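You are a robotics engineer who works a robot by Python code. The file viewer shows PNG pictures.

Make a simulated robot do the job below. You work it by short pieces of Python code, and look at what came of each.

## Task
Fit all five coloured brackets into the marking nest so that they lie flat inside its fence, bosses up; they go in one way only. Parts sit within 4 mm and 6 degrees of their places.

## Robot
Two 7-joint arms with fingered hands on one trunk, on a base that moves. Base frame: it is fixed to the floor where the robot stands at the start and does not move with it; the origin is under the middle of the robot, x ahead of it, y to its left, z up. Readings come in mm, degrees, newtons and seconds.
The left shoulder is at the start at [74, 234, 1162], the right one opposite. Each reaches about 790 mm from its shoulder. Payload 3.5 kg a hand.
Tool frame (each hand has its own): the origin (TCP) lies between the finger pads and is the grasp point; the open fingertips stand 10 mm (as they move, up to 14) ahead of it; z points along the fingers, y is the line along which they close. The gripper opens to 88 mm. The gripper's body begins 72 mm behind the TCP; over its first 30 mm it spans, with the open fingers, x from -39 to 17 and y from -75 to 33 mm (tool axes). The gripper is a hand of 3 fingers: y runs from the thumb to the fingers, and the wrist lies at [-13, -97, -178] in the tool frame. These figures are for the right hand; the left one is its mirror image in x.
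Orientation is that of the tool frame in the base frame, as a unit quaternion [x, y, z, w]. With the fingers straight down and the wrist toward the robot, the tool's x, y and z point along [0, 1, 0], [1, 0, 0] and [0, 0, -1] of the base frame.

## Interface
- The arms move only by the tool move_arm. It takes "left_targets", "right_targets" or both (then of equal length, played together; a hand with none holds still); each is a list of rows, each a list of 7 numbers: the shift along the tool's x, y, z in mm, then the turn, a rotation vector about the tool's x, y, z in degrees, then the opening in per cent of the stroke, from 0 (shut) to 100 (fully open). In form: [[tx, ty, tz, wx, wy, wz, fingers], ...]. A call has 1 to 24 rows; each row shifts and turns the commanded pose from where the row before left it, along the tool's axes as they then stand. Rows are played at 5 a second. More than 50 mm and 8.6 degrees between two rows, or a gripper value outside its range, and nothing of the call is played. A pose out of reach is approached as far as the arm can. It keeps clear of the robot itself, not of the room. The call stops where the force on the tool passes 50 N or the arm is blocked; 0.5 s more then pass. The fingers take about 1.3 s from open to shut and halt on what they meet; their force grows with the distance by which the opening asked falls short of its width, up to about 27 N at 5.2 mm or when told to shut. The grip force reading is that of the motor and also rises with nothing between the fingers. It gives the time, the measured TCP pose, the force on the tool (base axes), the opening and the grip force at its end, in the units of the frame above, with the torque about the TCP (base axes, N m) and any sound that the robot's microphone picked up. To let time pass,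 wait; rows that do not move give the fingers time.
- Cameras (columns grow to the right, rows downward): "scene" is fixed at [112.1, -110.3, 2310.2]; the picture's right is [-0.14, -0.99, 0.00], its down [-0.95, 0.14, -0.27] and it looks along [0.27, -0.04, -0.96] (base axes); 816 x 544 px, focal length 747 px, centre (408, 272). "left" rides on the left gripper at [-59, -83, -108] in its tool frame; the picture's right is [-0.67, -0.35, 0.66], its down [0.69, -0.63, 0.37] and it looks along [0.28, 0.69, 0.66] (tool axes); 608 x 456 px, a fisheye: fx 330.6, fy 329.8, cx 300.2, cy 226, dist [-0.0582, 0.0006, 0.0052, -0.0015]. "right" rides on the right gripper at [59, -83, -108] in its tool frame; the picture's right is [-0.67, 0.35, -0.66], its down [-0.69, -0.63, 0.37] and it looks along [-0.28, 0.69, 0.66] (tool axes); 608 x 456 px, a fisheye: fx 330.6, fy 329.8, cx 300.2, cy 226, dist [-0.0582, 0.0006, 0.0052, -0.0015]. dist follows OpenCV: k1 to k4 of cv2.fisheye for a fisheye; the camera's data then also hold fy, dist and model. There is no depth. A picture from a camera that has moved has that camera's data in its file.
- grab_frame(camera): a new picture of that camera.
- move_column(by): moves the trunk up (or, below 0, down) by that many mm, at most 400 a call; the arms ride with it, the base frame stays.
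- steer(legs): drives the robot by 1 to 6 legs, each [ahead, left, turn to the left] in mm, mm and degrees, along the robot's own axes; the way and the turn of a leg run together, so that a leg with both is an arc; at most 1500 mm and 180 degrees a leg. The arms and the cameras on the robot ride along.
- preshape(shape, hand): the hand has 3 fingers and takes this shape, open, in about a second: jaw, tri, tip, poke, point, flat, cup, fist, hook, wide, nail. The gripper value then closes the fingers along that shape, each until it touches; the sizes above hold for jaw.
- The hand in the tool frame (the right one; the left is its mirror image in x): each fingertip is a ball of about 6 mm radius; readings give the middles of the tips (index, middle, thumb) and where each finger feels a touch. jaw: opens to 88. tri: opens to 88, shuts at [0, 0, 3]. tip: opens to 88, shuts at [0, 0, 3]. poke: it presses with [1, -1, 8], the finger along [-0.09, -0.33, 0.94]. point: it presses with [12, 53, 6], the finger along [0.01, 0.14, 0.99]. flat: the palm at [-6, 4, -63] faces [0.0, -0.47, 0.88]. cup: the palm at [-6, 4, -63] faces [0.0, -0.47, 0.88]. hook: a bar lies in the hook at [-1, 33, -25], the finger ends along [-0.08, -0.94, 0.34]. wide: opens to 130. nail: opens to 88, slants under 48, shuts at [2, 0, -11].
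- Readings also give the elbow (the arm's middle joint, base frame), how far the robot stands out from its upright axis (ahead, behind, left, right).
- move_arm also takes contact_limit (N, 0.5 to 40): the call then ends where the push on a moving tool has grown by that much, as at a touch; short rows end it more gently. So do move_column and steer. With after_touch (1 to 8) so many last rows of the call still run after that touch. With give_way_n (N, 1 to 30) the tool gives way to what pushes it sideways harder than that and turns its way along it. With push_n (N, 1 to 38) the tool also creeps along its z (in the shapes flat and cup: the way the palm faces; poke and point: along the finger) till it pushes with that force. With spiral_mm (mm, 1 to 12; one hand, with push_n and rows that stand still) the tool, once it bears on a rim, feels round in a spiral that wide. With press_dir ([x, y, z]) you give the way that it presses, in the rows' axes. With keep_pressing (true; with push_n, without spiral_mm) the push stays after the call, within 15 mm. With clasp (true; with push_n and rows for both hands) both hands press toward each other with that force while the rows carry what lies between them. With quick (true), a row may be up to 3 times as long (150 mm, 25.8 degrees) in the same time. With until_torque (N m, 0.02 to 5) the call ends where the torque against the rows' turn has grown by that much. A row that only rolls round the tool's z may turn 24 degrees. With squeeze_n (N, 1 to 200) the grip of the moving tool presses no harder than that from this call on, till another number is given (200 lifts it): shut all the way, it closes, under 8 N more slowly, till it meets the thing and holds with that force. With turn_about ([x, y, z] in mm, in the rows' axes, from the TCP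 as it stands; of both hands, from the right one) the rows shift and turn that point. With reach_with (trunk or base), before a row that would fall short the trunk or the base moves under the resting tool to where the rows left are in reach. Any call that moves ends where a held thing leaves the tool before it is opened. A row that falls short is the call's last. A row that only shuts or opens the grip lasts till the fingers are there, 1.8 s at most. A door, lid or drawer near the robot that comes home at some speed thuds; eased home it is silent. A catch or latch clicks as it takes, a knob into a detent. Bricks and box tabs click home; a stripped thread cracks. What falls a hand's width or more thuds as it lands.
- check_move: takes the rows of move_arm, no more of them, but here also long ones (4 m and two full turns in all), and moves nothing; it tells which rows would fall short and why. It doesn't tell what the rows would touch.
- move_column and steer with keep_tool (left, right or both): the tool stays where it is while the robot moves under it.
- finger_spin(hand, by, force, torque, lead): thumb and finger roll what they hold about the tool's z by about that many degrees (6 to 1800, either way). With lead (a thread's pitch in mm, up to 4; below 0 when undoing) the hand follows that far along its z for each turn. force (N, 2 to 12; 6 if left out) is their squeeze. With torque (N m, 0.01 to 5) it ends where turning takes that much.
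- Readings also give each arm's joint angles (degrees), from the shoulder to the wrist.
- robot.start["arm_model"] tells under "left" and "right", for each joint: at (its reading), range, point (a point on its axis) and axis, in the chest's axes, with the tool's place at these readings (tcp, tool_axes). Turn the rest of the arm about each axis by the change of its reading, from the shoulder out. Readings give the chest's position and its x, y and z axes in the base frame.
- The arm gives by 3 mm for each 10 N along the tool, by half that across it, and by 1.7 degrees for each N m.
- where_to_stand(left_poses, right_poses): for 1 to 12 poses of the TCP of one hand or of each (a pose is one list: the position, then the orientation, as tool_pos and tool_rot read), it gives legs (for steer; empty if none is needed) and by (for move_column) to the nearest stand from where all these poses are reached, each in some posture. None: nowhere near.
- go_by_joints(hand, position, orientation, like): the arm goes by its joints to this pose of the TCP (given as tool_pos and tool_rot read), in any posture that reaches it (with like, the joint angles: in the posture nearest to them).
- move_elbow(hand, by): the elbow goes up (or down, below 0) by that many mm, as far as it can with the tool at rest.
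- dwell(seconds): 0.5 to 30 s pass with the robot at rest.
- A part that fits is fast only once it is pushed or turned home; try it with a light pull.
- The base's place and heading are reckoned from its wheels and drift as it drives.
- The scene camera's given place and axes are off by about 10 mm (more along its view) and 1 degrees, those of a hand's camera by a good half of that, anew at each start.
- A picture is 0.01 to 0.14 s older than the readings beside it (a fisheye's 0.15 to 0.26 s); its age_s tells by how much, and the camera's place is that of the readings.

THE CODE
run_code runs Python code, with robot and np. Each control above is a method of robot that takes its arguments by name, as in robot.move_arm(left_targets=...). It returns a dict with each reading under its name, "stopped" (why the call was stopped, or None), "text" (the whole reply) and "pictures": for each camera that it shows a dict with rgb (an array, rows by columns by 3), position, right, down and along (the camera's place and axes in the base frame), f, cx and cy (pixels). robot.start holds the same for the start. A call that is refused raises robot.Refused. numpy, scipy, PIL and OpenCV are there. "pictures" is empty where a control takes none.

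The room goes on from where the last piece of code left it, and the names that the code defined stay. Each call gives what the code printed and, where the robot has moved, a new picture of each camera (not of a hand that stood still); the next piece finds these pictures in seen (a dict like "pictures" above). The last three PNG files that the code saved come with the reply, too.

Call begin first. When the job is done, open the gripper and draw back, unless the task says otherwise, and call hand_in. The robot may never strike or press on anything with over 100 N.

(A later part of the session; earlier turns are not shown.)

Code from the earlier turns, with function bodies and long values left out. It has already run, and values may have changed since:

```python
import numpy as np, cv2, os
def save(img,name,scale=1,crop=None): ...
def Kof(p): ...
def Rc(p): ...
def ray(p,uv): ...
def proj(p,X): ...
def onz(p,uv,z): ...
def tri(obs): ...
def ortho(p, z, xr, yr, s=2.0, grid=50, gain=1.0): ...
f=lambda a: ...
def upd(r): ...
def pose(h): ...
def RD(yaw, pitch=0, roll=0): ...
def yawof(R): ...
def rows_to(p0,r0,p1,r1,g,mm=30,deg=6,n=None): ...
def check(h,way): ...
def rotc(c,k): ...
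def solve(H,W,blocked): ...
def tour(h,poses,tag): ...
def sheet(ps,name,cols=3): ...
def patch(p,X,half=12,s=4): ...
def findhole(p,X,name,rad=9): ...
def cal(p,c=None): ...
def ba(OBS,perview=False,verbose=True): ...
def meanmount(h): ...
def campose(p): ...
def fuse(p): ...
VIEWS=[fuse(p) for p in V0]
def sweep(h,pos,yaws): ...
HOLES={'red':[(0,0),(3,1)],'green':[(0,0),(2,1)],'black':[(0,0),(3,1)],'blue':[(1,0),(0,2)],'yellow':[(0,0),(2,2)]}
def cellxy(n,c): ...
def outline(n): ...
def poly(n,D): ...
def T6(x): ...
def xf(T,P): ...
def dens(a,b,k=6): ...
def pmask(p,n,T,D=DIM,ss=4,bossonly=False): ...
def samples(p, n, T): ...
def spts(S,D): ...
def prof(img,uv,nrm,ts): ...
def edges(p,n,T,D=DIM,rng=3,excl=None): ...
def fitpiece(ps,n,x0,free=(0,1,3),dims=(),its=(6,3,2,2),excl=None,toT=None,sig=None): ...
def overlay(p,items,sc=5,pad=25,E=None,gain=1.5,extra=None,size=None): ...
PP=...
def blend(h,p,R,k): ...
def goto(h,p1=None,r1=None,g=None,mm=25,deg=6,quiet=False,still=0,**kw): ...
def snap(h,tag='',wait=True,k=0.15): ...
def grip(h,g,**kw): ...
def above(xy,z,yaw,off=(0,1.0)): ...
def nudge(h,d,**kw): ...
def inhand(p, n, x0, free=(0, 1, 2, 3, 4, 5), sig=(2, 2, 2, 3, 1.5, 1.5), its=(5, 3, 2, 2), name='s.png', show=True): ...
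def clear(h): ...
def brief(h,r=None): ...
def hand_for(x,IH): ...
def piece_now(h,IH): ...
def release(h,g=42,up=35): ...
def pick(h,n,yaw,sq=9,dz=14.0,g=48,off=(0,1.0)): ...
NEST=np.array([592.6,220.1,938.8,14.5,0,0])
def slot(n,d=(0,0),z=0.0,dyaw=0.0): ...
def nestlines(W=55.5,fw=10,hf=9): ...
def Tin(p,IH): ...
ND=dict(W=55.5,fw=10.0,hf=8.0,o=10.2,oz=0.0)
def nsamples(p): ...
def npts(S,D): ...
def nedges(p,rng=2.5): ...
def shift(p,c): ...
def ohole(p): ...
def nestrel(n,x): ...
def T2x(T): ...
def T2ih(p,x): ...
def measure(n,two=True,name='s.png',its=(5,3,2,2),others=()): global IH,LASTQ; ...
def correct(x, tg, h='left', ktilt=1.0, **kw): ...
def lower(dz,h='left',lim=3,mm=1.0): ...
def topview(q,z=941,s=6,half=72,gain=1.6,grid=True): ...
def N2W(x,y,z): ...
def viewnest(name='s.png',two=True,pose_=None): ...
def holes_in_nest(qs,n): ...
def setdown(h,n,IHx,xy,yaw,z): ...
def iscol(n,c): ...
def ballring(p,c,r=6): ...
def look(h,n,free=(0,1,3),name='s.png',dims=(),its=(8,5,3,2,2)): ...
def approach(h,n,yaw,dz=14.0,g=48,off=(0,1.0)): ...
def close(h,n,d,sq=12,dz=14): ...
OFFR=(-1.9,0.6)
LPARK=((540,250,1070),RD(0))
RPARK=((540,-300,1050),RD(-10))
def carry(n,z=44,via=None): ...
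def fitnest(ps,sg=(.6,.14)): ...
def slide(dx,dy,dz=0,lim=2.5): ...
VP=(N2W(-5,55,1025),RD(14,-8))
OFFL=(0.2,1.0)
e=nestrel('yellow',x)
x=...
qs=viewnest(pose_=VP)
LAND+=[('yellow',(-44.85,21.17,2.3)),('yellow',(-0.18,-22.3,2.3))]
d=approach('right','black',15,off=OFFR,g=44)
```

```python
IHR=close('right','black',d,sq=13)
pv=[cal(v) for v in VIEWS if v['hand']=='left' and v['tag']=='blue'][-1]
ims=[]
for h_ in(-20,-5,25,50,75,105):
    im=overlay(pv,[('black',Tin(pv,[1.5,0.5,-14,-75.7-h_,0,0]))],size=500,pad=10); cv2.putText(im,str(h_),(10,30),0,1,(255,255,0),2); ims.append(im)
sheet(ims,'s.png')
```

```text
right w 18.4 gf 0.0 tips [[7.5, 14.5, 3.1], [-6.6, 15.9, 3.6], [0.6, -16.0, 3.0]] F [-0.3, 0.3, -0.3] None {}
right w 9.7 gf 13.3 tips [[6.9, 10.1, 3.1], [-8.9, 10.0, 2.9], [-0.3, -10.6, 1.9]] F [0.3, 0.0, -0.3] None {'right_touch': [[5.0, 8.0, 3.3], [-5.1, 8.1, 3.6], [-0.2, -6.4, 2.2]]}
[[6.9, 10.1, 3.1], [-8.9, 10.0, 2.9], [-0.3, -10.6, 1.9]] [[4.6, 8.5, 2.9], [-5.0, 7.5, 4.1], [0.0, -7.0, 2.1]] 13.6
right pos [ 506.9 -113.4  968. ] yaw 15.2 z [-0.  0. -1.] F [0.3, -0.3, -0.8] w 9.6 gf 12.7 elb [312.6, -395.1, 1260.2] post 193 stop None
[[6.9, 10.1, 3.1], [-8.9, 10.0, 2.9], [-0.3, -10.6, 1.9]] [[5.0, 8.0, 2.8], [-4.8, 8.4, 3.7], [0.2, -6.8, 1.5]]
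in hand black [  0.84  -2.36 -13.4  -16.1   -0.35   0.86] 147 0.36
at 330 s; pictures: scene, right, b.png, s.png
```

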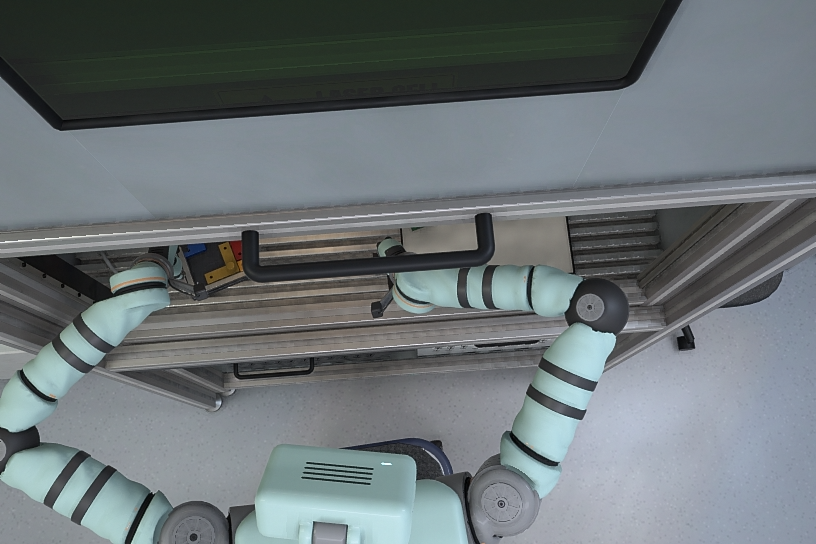

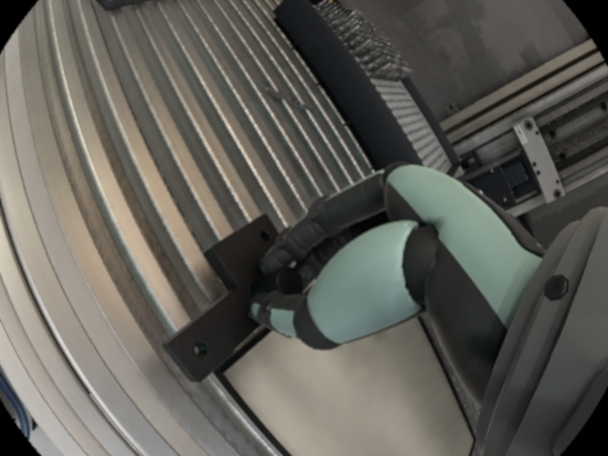

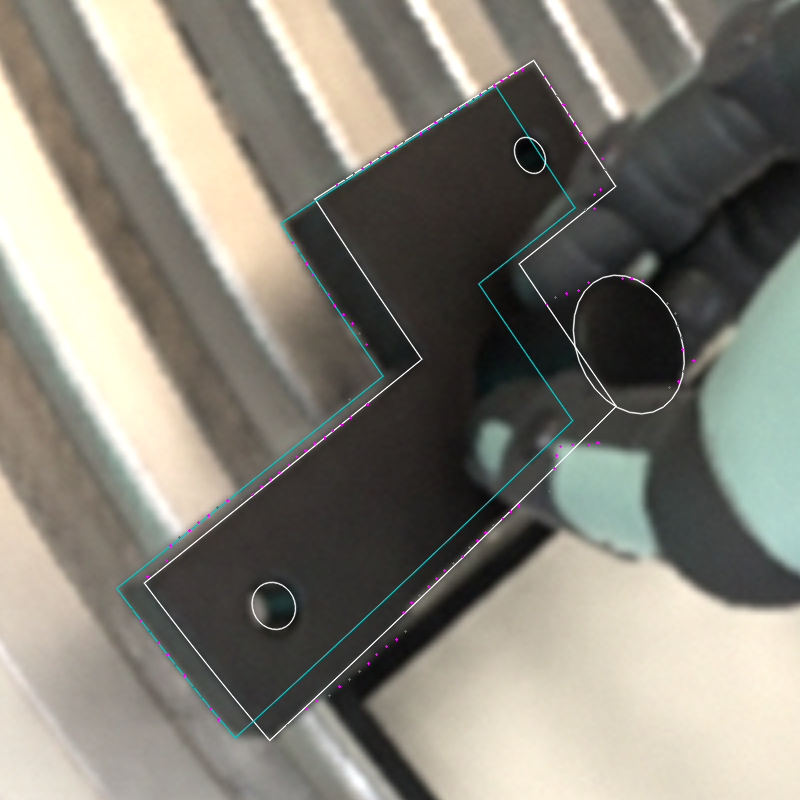

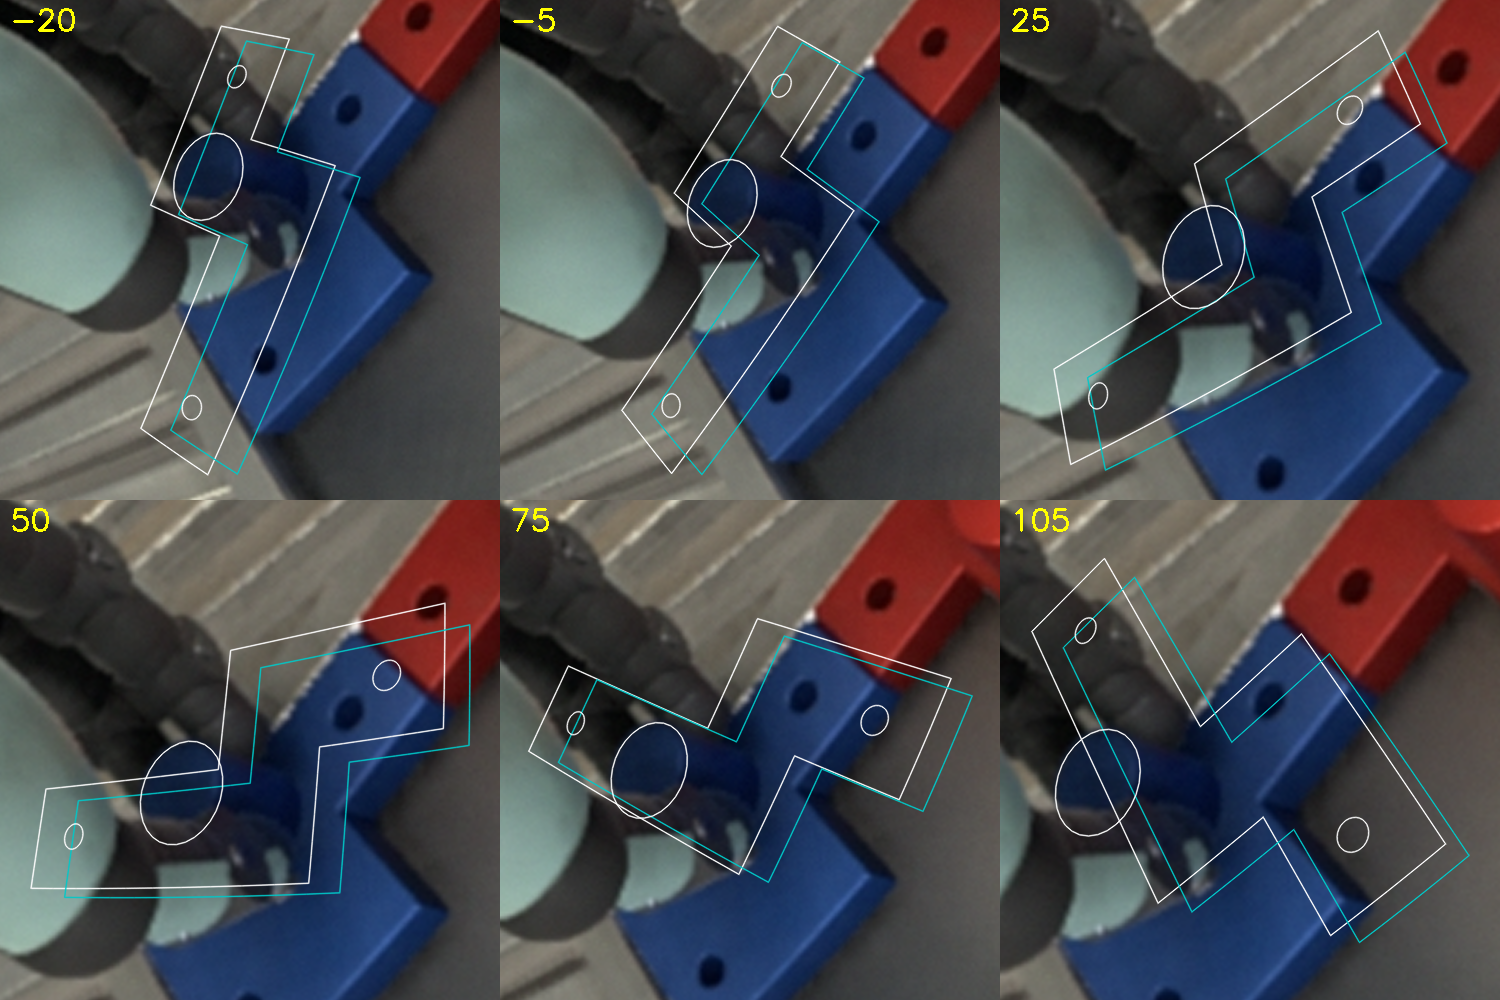

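```python
goto('right',*hand_for([548,15,958,-30],IHR),mm=15,deg=4)
p=snap('right'); IHR=inhand(p,'black',IHR,name='b.png')
setdown('right','black',IHR,(548,15),-30,929.3)
release('right',g=45,up=50)
goto('right',*RPARK)
goto('left',(550,35,1020),RD(40),g=48)
d=approach('left','black',40,off=OFFL)
```

```text
right pos [546.8  19.3 970.7] yaw -14.1 z [ 0.01 -0.01 -1.  ] F [0.4, 0.6, -0.3] w 9.6 gf 13.7 elb [361.5, -226.5, 1252.2] post 352 stop None
in hand black [  0.79  -2.45 -13.27 -16.25  -0.63   1.49] 147 0.24
right pos [548.6  17.7 948.3] yaw -14.0 z [ 0.03 -0.   -1.  ] F [0.3, -0.5, -1.1] w 9.6 gf 13.5 elb [369.6, -225.0, 1241.3] post 353 stop None
  ! off by 3.8 mm 0.2 deg stopped in row 10 (right hand): the force on the tool changed by as much as was asked; the commanded pose now lies on the row's line, as far along as the tool got
right pos [547.9  17.7 942.3] yaw -14.0 z [ 0.03 -0.   -1.  ] F [0.1, 0.2, 0.2] w 9.6 gf 13.0 elb [368.3, -223.7, 1238.9] post 354 stop stopped in row 10 (right hand): the force on the tool changed by as much as was asked; the commanded pose now lies on the row's line, as far along as the tool got
   went down 6.2
set at [548.23  15.02 929.05 -30.04]
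right w 18.2 gf 0.0 tips [[8.1, 16.1, 3.5], [-8.8, 14.8, 3.9], [0.3, -16.2, 3.0]] F [-0.1, 0.2, -0.8] None {}
right w 38.5 gf 0.0 tips [[8.3, 25.2, 2.7], [-6.7, 24.6, 3.4], [-0.4, -26.2, 1.8]] F [-0.2, -0.3, 0.0] None {}
right pos [548.6  17.7 992.1] yaw -14.0 z [ 0.03 -0.   -1.  ] F [0.6, -0.4, 0.0] w 38.5 gf 0.0 elb [355.6, -229.9, 1270.6] post 349 stop None
right pos [ 542.1 -300.6 1050. ] yaw -10.1 z [ 0.01  0.   -1.  ] F [0.4, -0.6, 0.5] w 38.6 gf 0.1 elb [218.2, -473.4, 1280.5] post 173 stop None
left pos [ 548.9   35.9 1018. ] yaw 39.9 z [-0.  0. -1.] F [-0.9, -0.6, -0.3] w 40.7 gf 0.1 elb [366.2, 249.4, 1250.9] post 179 stop None
left pos [547.1  14.7 970.9] yaw 39.9 z [-0.  0. -1.] F [0.4, -0.3, 0.2] w 40.5 gf 0.0 elb [370.7, 225.2, 1223.0] post 199 stop None
black [550.77  17.52 929.3  -28.66] 130 0.2 {} in tool [ 0.5   4.58 41.54]
left pos [550.5  16.5 943.6] yaw 39.9 z [-0.  0. -1.] F [0.7, 0.4, -0.8] w 40.5 gf 0.0 elb [374.3, 224.3, 1199.6] post 199 stop None
left w 28.7 gf 0.0 tips [[-6.7, 19.8, 4.3], [6.3, 20.3, 2.7], [-0.2, -21.0, 1.8]] F [0.7, 0.7, -0.2] None {}
black [551.38  17.46 929.3  -28.56] 113 0.35 {} in tool [ 1.14  1.18 14.49]
offset [0.94 0.18 0.  ]
at 351 s; pictures: scene, right, left, b.png, s.png, a.png
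```

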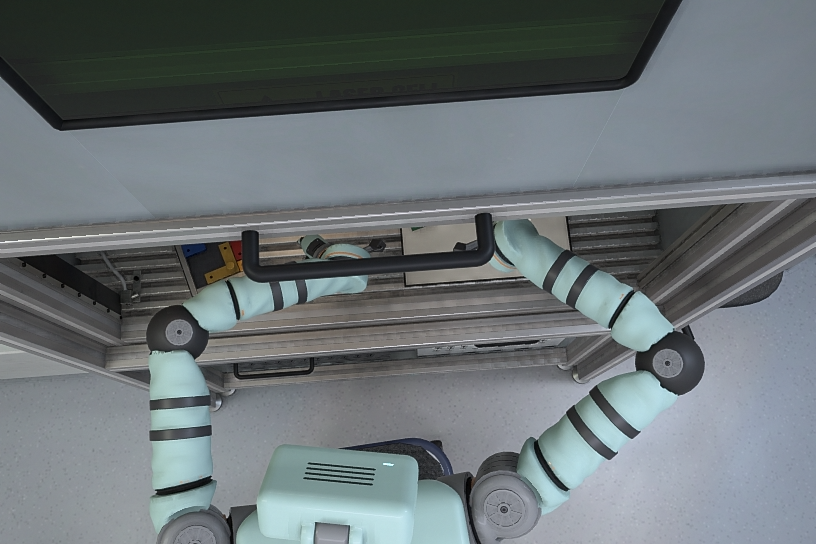

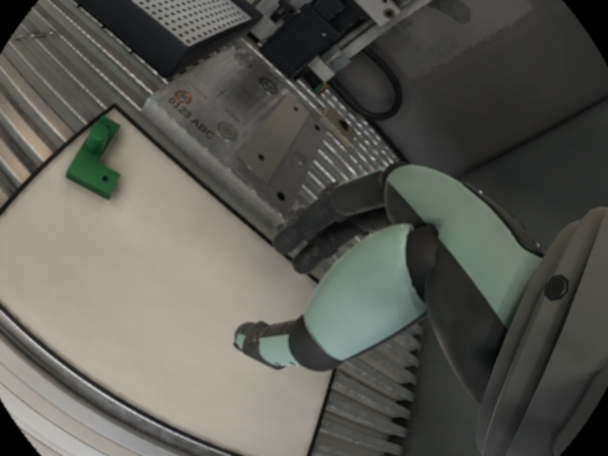

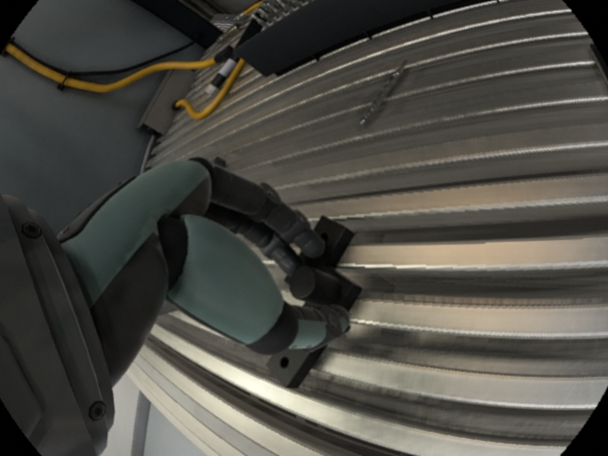

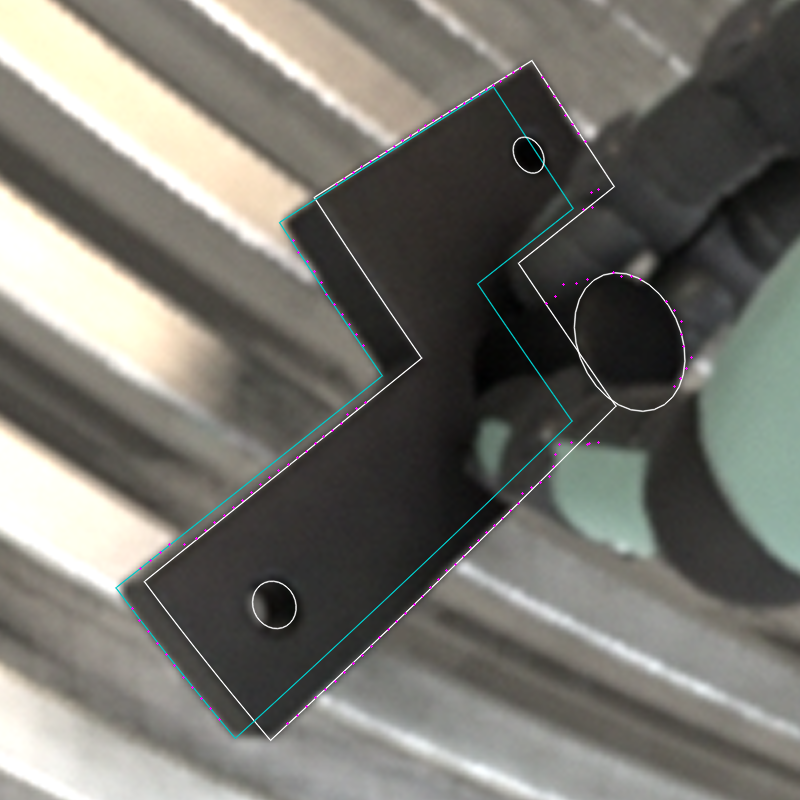

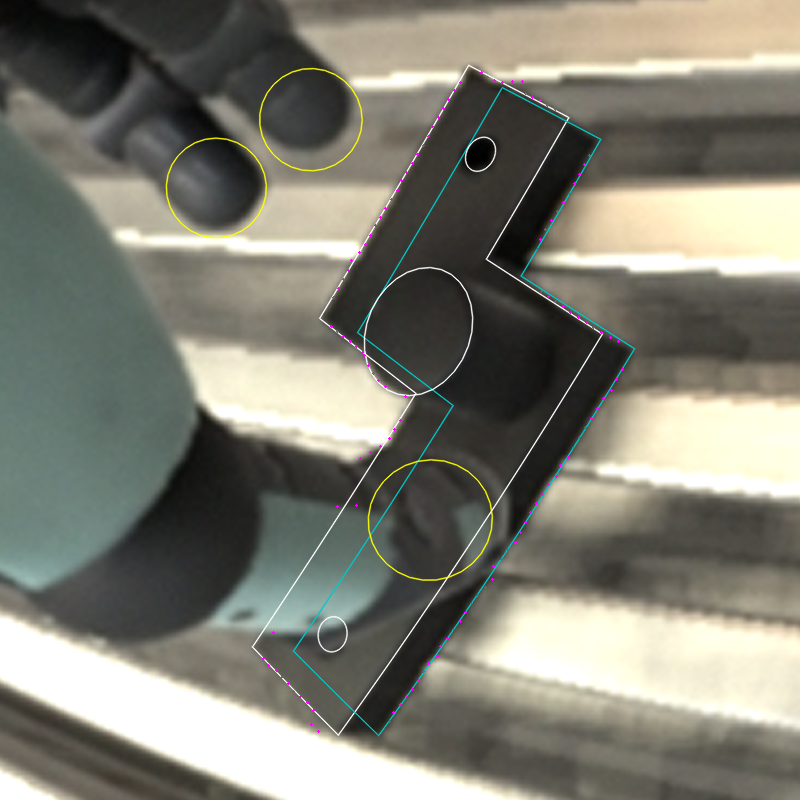

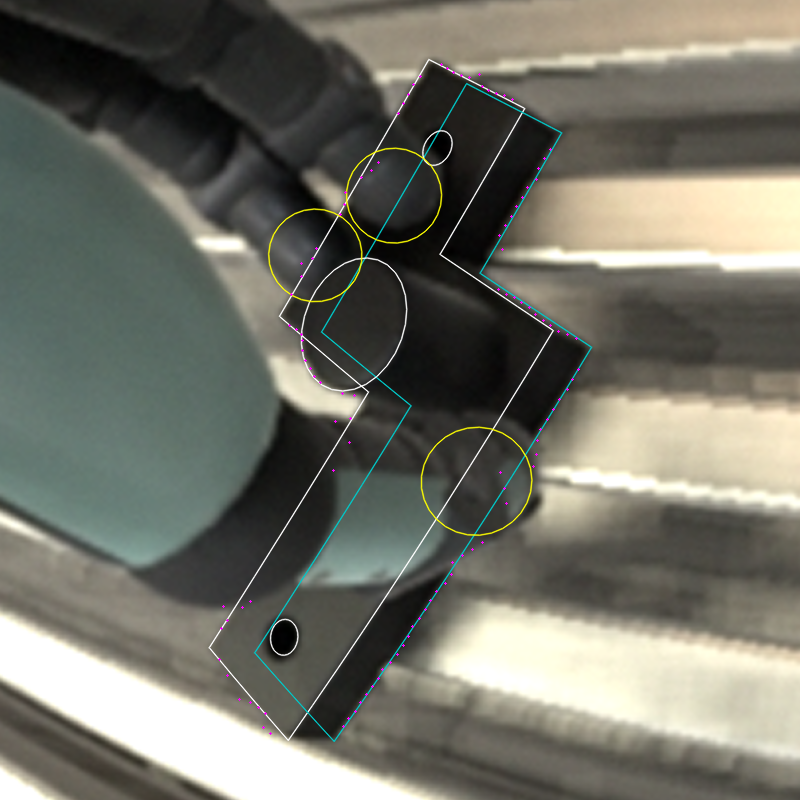

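```python
IH=close('left','black',d,sq=12,dz=14.5)
carry('black',z=44)
goto('right',(600,-80,1040),RD(25,5))
OBS3=((625,10,998),RD(44,14))
goto('right',*OBS3,mm=15,deg=5)
HM=np.zeros((456,608),np.uint8)
cv2.fillPoly(HM,[np.array([(0,190),(200,155),(272,186),(318,226),(337,262),(328,276),(296,268),(286,288),(322,283),(343,297),(341,317),(302,337),(262,345),(165,305),(110,456),(0,456)])],1)
def measure(n,two=True,name='s.png',its=(5,3,2,2),gain=1.5,sig=(2,2,2,3,2,2),holes=True):
    global IH,LASTQ
    pL=snap('left',n); ps=[pL]+([snap('right','obs',wait=False)] if two else [])
    qs,C,E,mad=fitnest(ps)
    x0=T2x(Tin(qs[0],IH)); ex=[HM,np.zeros_like(HM)][:len(qs)]
    x,D,info=fitpiece(qs,n,x0,free=range(6),its=its,sig=sig,excl=ex)
    IH=T2ih(qs[0],x); print('rel',nestrel(n,x),'IH',IH,info['n'],info['mad'],'camfix',C[:,:3].ravel())
    for hc in HOLES[n]:
        X=xf(T6(x),np.r_[cellxy(n,hc),0])[0]
        for q in qs:
            u=findhole(q,X,n,rad=3)[0]
            if u is not None: print('   hole',hc,q['hand'],'seen minus model',T6(NEST)[1].inv().apply(onz(q,u,X[2])[0]-X)[:2])
    sheet([overlay(p,[(n,T6(x))],extra=nestlines(ND['W'],10,8)[::3],size=900,pad=10,gain=gain,E=(None,np.vstack([e[1],e2[1]]))) for p,e,e2 in zip(qs,info['E'],E)],name,len(qs))
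    LASTQ=qs
    return x
x=measure('black',gain=2)
```

```text
left w 18.4 gf 0.2 tips [[-7.4, 13.9, 3.5], [6.4, 13.6, 3.3], [-0.4, -14.2, 2.0]] F [0.0, -0.3, 0.4] None {}
left w 11.6 gf 7.5 tips [[-6.6, 9.7, 3.1], [6.6, 10.7, 3.1], [-0.5, -13.1, 2.1]] F [1.1, -0.2, -0.2] None {'left_touch': [[-4.2, 5.8, 3.3], [5.7, 6.5, 3.3], [-0.9, -8.1, 1.5]]}
[[-6.6, 9.7, 3.1], [7.9, 11.0, 4.1], [-0.8, -11.0, 1.7]] [[-3.5, 6.4, 2.9], [6.2, 6.3, 4.2], [-0.5, -6.9, 2.6]] 8.5
left pos [551.7  17.4 968.1] yaw 39.9 z [-0.  0. -1.] F [0.0, -0.2, -1.5] w 10.6 gf 11.8 elb [370.3, 223.8, 1222.4] post 201 stop None
[[-6.6, 9.7, 3.1], [7.8, 10.8, 2.3], [0.6, -10.8, 2.4]] [[-4.6, 7.1, 3.4], [6.2, 7.1, 3.2], [-0.2, -6.5, 1.4]]
in hand black [  1.6    0.1  -13.78 -65.67  -3.4   -4.96] 138 0.2
hand yaw at nest -10.08383135566315
left pos [550.2  18.4 996.3] yaw 39.9 z [-0.  0. -1.] F [0.6, 0.0, -0.3] w 10.5 gf 11.9 elb [367.8, 228.9, 1236.5] post 197 stop None
left pos [590.8 219.3 996.3] yaw -9.9 z [ 0.04  0.09 -0.99] F [0.3, -0.2, -1.0] w 10.7 gf 12.2 elb [291.9, 446.7, 1186.7] post 78 stop None
right pos [ 600.   -81.  1040.4] yaw 24.4 z [ 0.08  0.04 -1.  ] F [1.0, 0.1, 0.3] w 38.6 gf 0.1 elb [327.8, -363.2, 1265.7] post 220 stop None
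right pos [625.3   9.4 997.6] yaw 43.8 z [ 0.17  0.17 -0.97] F [0.5, 0.3, 0.4] w 38.6 gf 0.1 elb [360.7, -317.3, 1213.3] post 261 stop None
rel [-0.14 -0.76 42.95  1.24 -0.26  0.7 ] IH [  1.58  -1.21 -13.92 -64.61  -3.84  -3.81] 245 0.22 camfix [ 0.26  0.28 -0.27  0.    0.11 -0.2 ]
   hole (0, 0) right seen minus model [0.49 0.62]
   hole (3, 1) left seen minus model [-0.69  0.28]
at 366 s; pictures: scene, right, left, b.png, s.png
```

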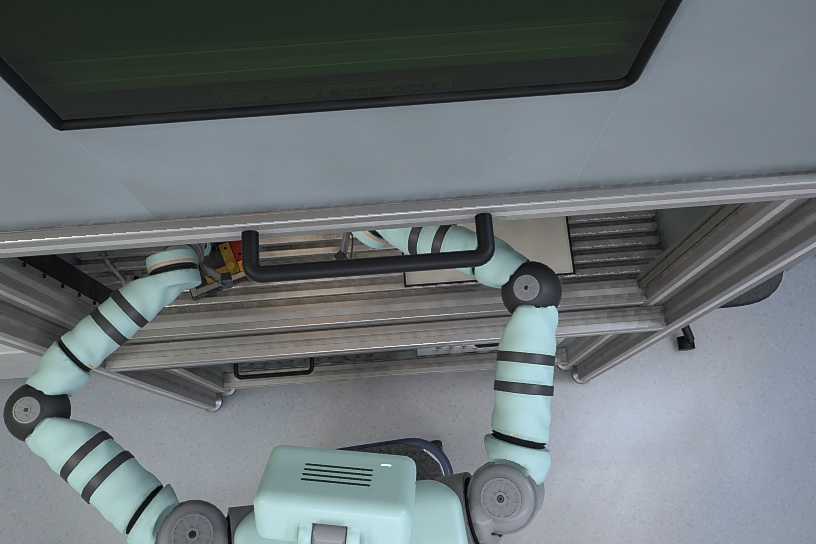

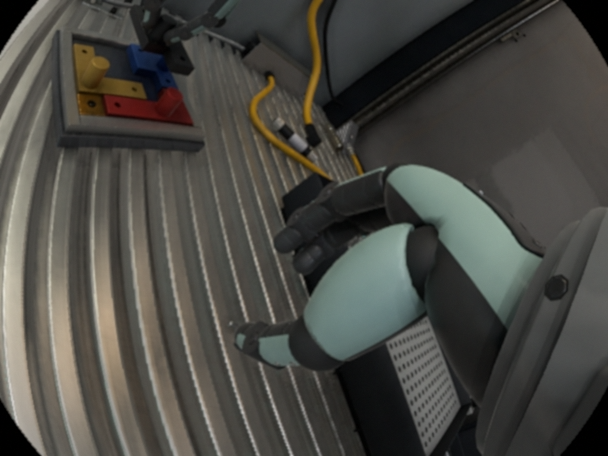

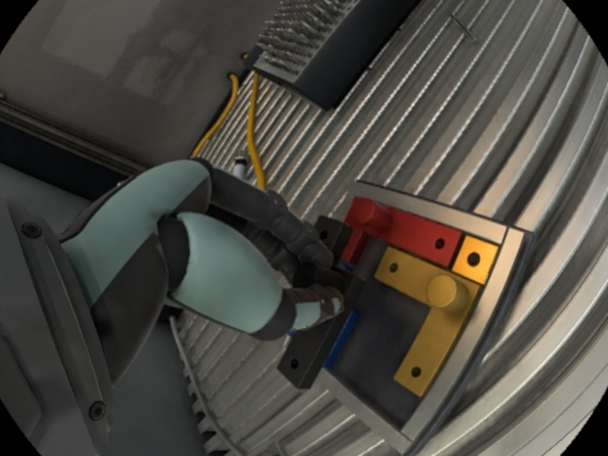

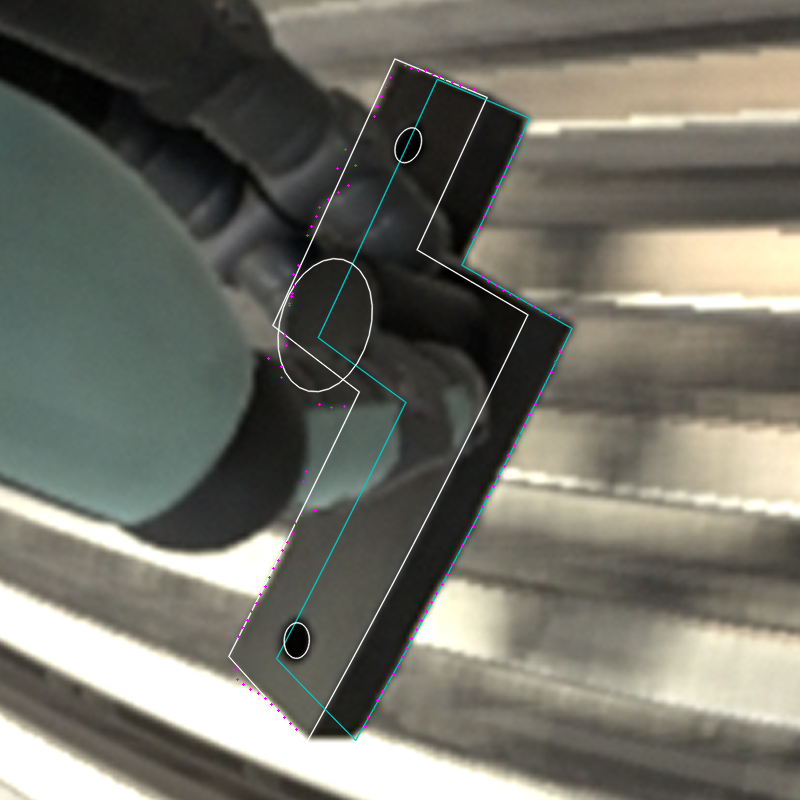

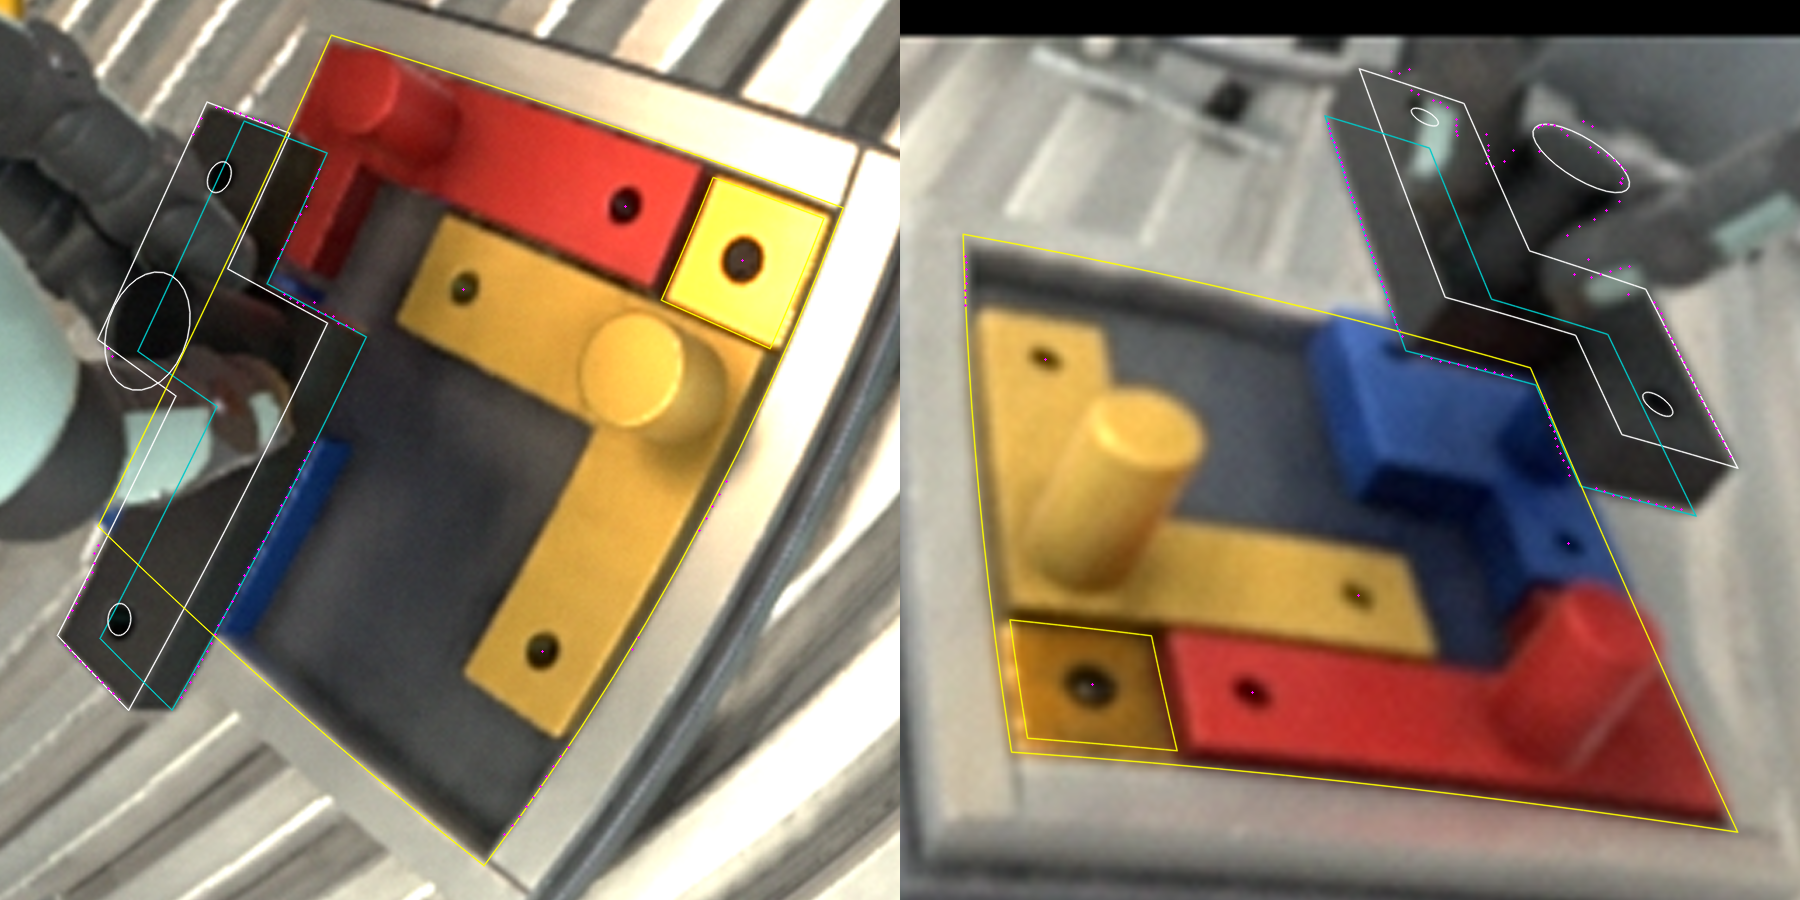

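```python
correct(x,slot('black',d=(0,-0.4),z=16),mm=4,deg=1,contact_limit=3.5)
x=measure('black',gain=2.2)
```

```text
left pos [590.4 219.3 967.8] yaw -11.5 z [ 0.05  0.09 -0.99] F [-0.7, 0.1, -0.4] w 10.0 gf 11.4 elb [289.2, 445.8, 1173.6] post 80 stop None
rel [-0.51 -0.38 14.87 -0.12  0.9   0.65] IH [  1.53  -0.85 -14.71 -64.45  -3.06  -3.57] 141 0.44 camfix [ 0.1   0.22  0.06 -0.11 -0.04 -0.08]
   hole (0, 0) right seen minus model [0.71 0.59]
   hole (3, 1) left seen minus model [-0.25  0.13]
at 368 s; pictures: scene, left, s.png
```

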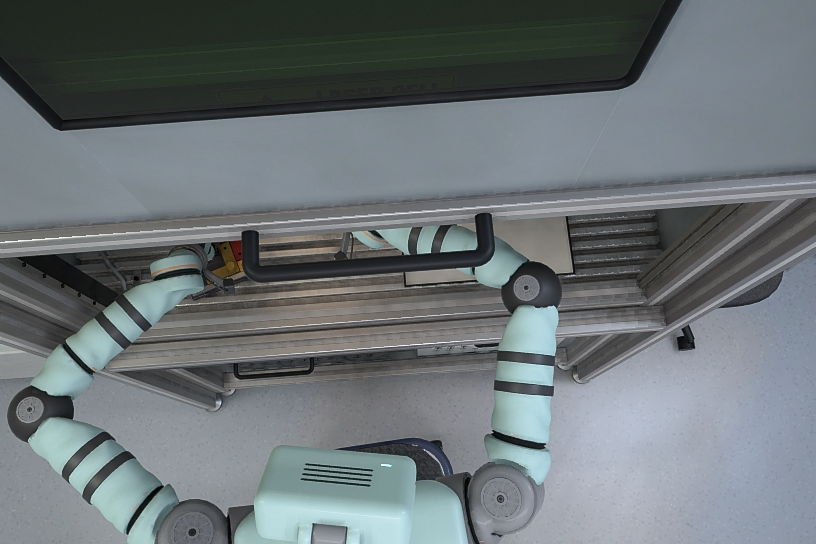

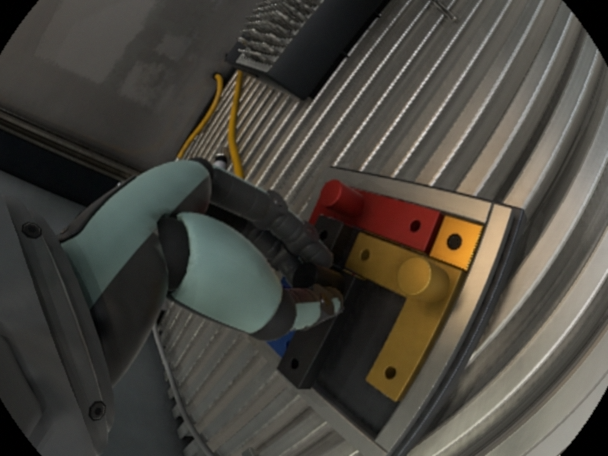

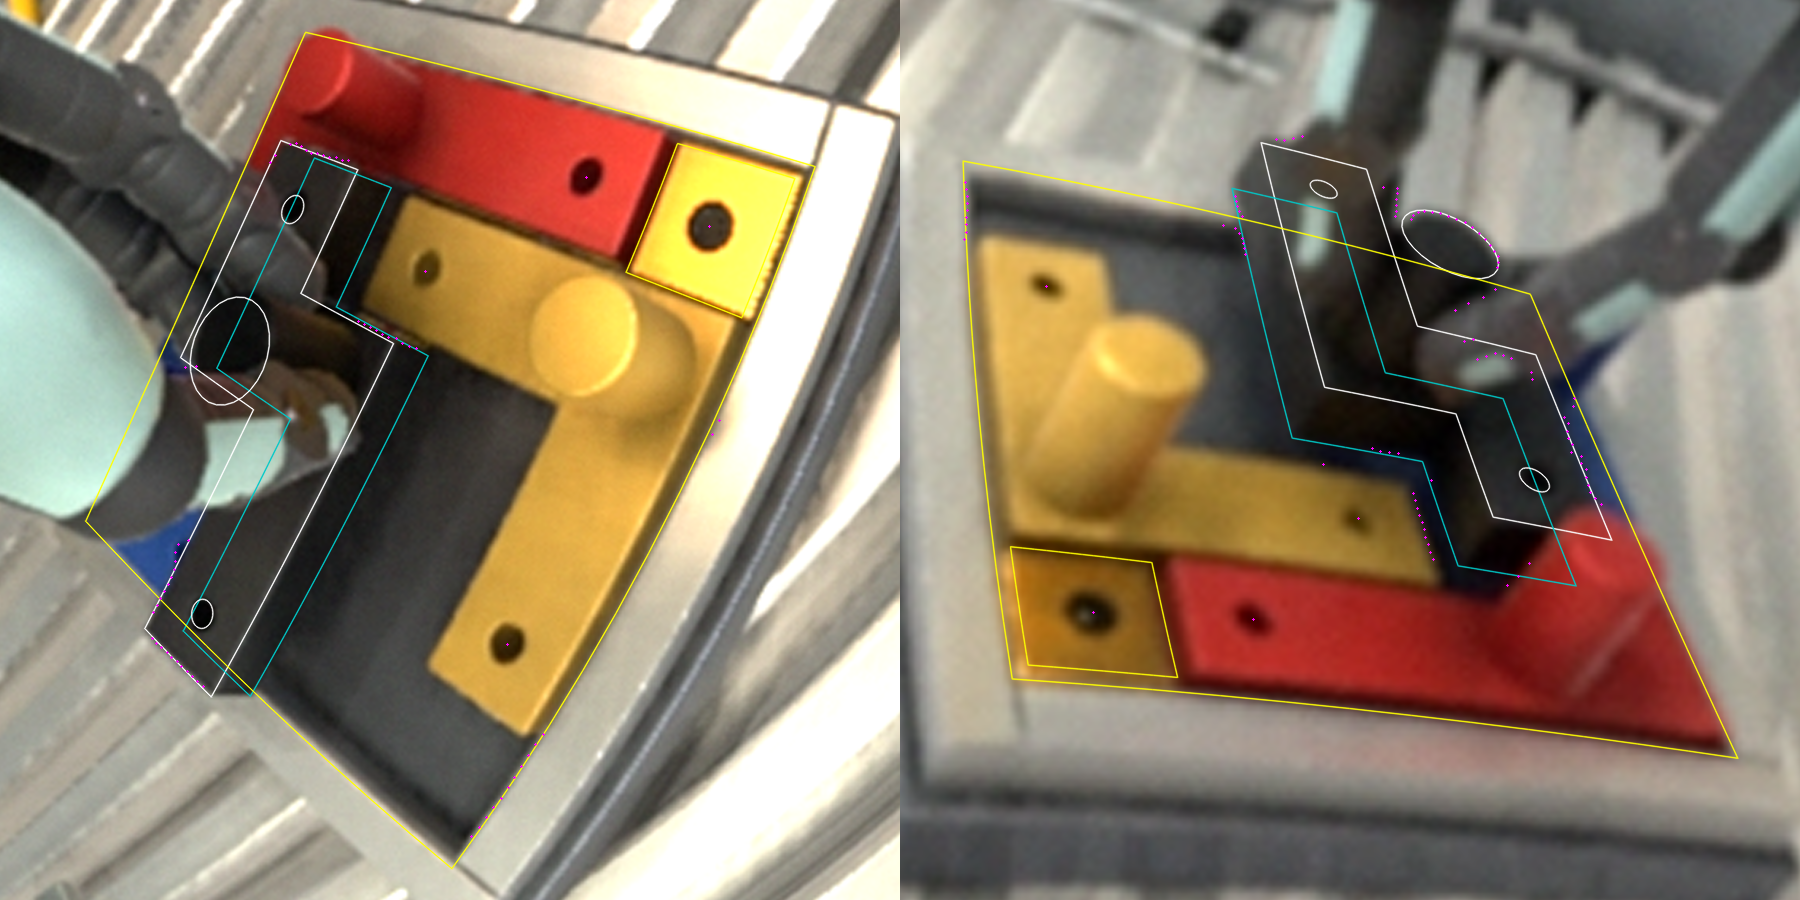

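```python
slide(0.4,0)
lower(15.5,lim=2.5,mm=0.8)
x=measure('black',gain=2.2)
```

```text
left pos [590.3 219.4 967.9] yaw -11.4 z [ 0.05  0.09 -0.99] F [0.2, -0.1, 0.3] w 10.0 gf 11.9 elb [289.2, 445.8, 1173.6] post 80 stop None
  ! off by 2.2 mm 0.1 deg stopped in row 20 (left hand): the force on the tool changed by as much as was asked; the commanded pose now lies on the row's line, as far along as the tool got
left pos [591.6 220.  955.1] yaw -11.4 z [ 0.05  0.09 -0.99] F [-0.6, -0.1, 1.0] w 9.1 gf 11.6 elb [294.7, 444.7, 1167.6] post 77 stop stopped in row 20 (left hand): the force on the tool changed by as much as was asked; the commanded pose now lies on the row's line, as far along as the tool got
   went down 13.6
rel [-0.88 -1.84  3.51  0.31  2.89  1.61] IH [  0.94  -1.8  -12.83 -64.09  -1.02  -2.54] 180 0.42 camfix [-0.48 -0.96  0.06 -0.   -0.   -0.  ]
   hole (3, 1) left seen minus model [-0.42 -0.48]
at 374 s; pictures: scene, left, s.png
```

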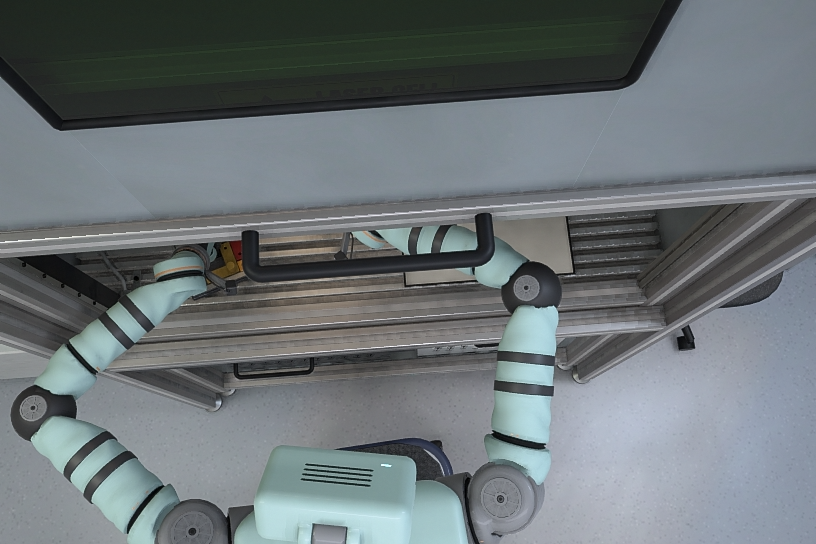

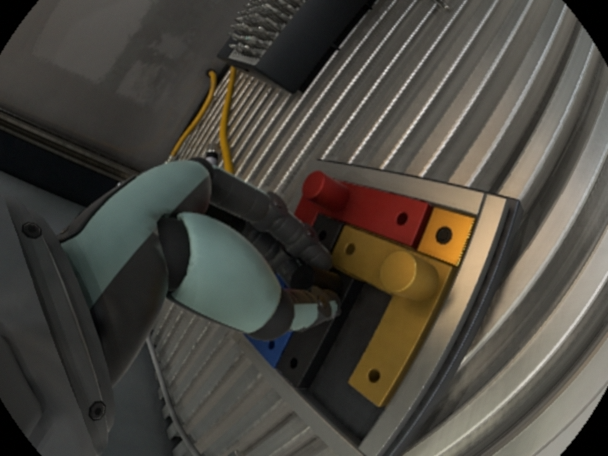

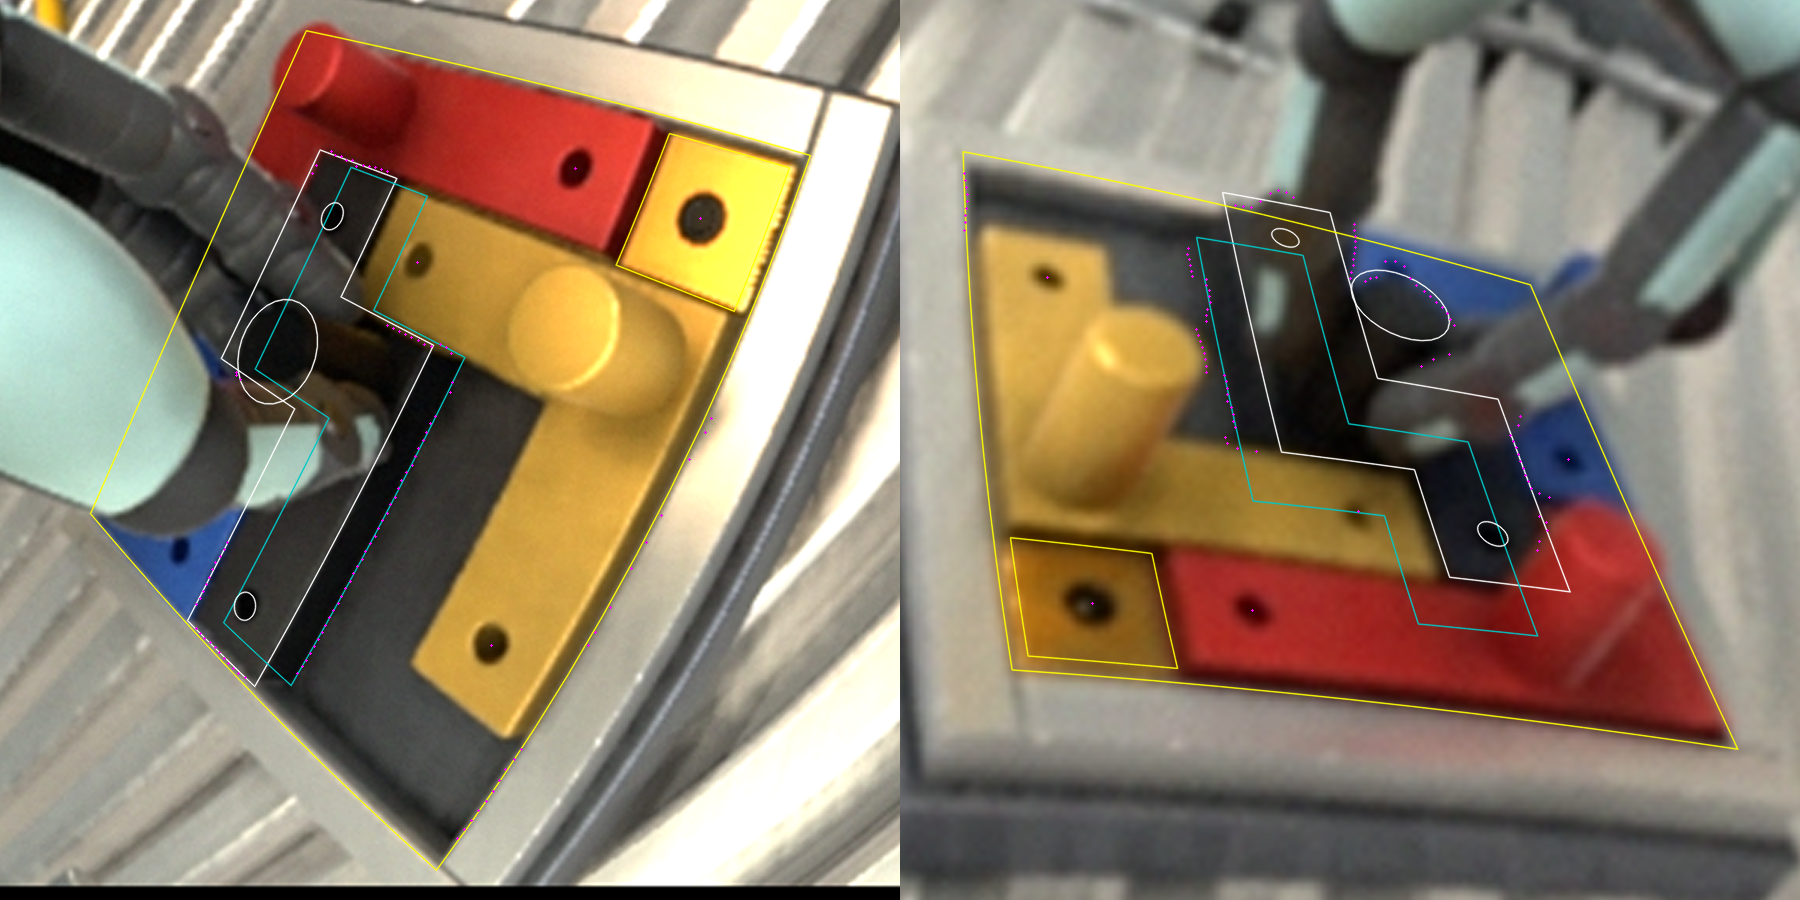

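```python
slide(1.6,0.6,dz=0.1)
release('left',g=34,up=45)
qs=viewnest(pose_=VP)
for n in('red','blue','yellow','black'): holes_in_nest(qs,n)
```

```text
left pos [593.3 220.4 955.3] yaw -11.4 z [ 0.05  0.09 -0.99] F [-0.4, -0.2, 1.4] w 8.1 gf 11.8 elb [294.7, 444.7, 1167.6] post 77 stop None
left w 18.0 gf 0.0 tips [[-8.0, 14.9, 3.4], [7.4, 15.3, 3.5], [-0.2, -17.3, 3.1]] F [-0.4, -0.3, -0.7] None {}
left w 30.2 gf 0.0 tips [[-8.6, 20.6, 2.5], [8.1, 20.9, 3.7], [-0.9, -21.9, 2.0]] F [0.3, -0.1, 0.0] None {}
left pos [593.1 220.9 999.7] yaw -11.4 z [ 0.05  0.09 -0.99] F [0.1, -0.8, 0.4] w 31.2 gf 0.1 elb [289.7, 445.0, 1187.4] post 79 stop None
left pos [ 574.4  271.5 1025. ] yaw 14.0 z [-0.13 -0.04 -0.99] F [0.2, -0.3, 0.0] w 31.2 gf 0.1 elb [276.5, 451.8, 1214.6] post 73 stop None
red (0, 0) 3d offset [ 0.42 -0.68 -0.09] [0.0, 0.0]
red (3, 1) offset [ 0.41 -0.65]
blue (1, 0) 3d offset [0.27 0.84 0.38] [0.0, 0.0]
blue (0, 2) offset [0.53 0.99]
yellow (0, 0) 3d offset [-0.73 -0.86  0.07] [0.0, 0.0]
yellow (2, 2) 3d offset [-0.68 -0.71  0.08] [0.1, 0.1]
black (0, 0) offset [ 0.74 -0.72]
black (3, 1) 3d offset [ 1.15 -0.4   0.25] [0.0, 0.0]
at 381 s; pictures: scene, left, s.png
```

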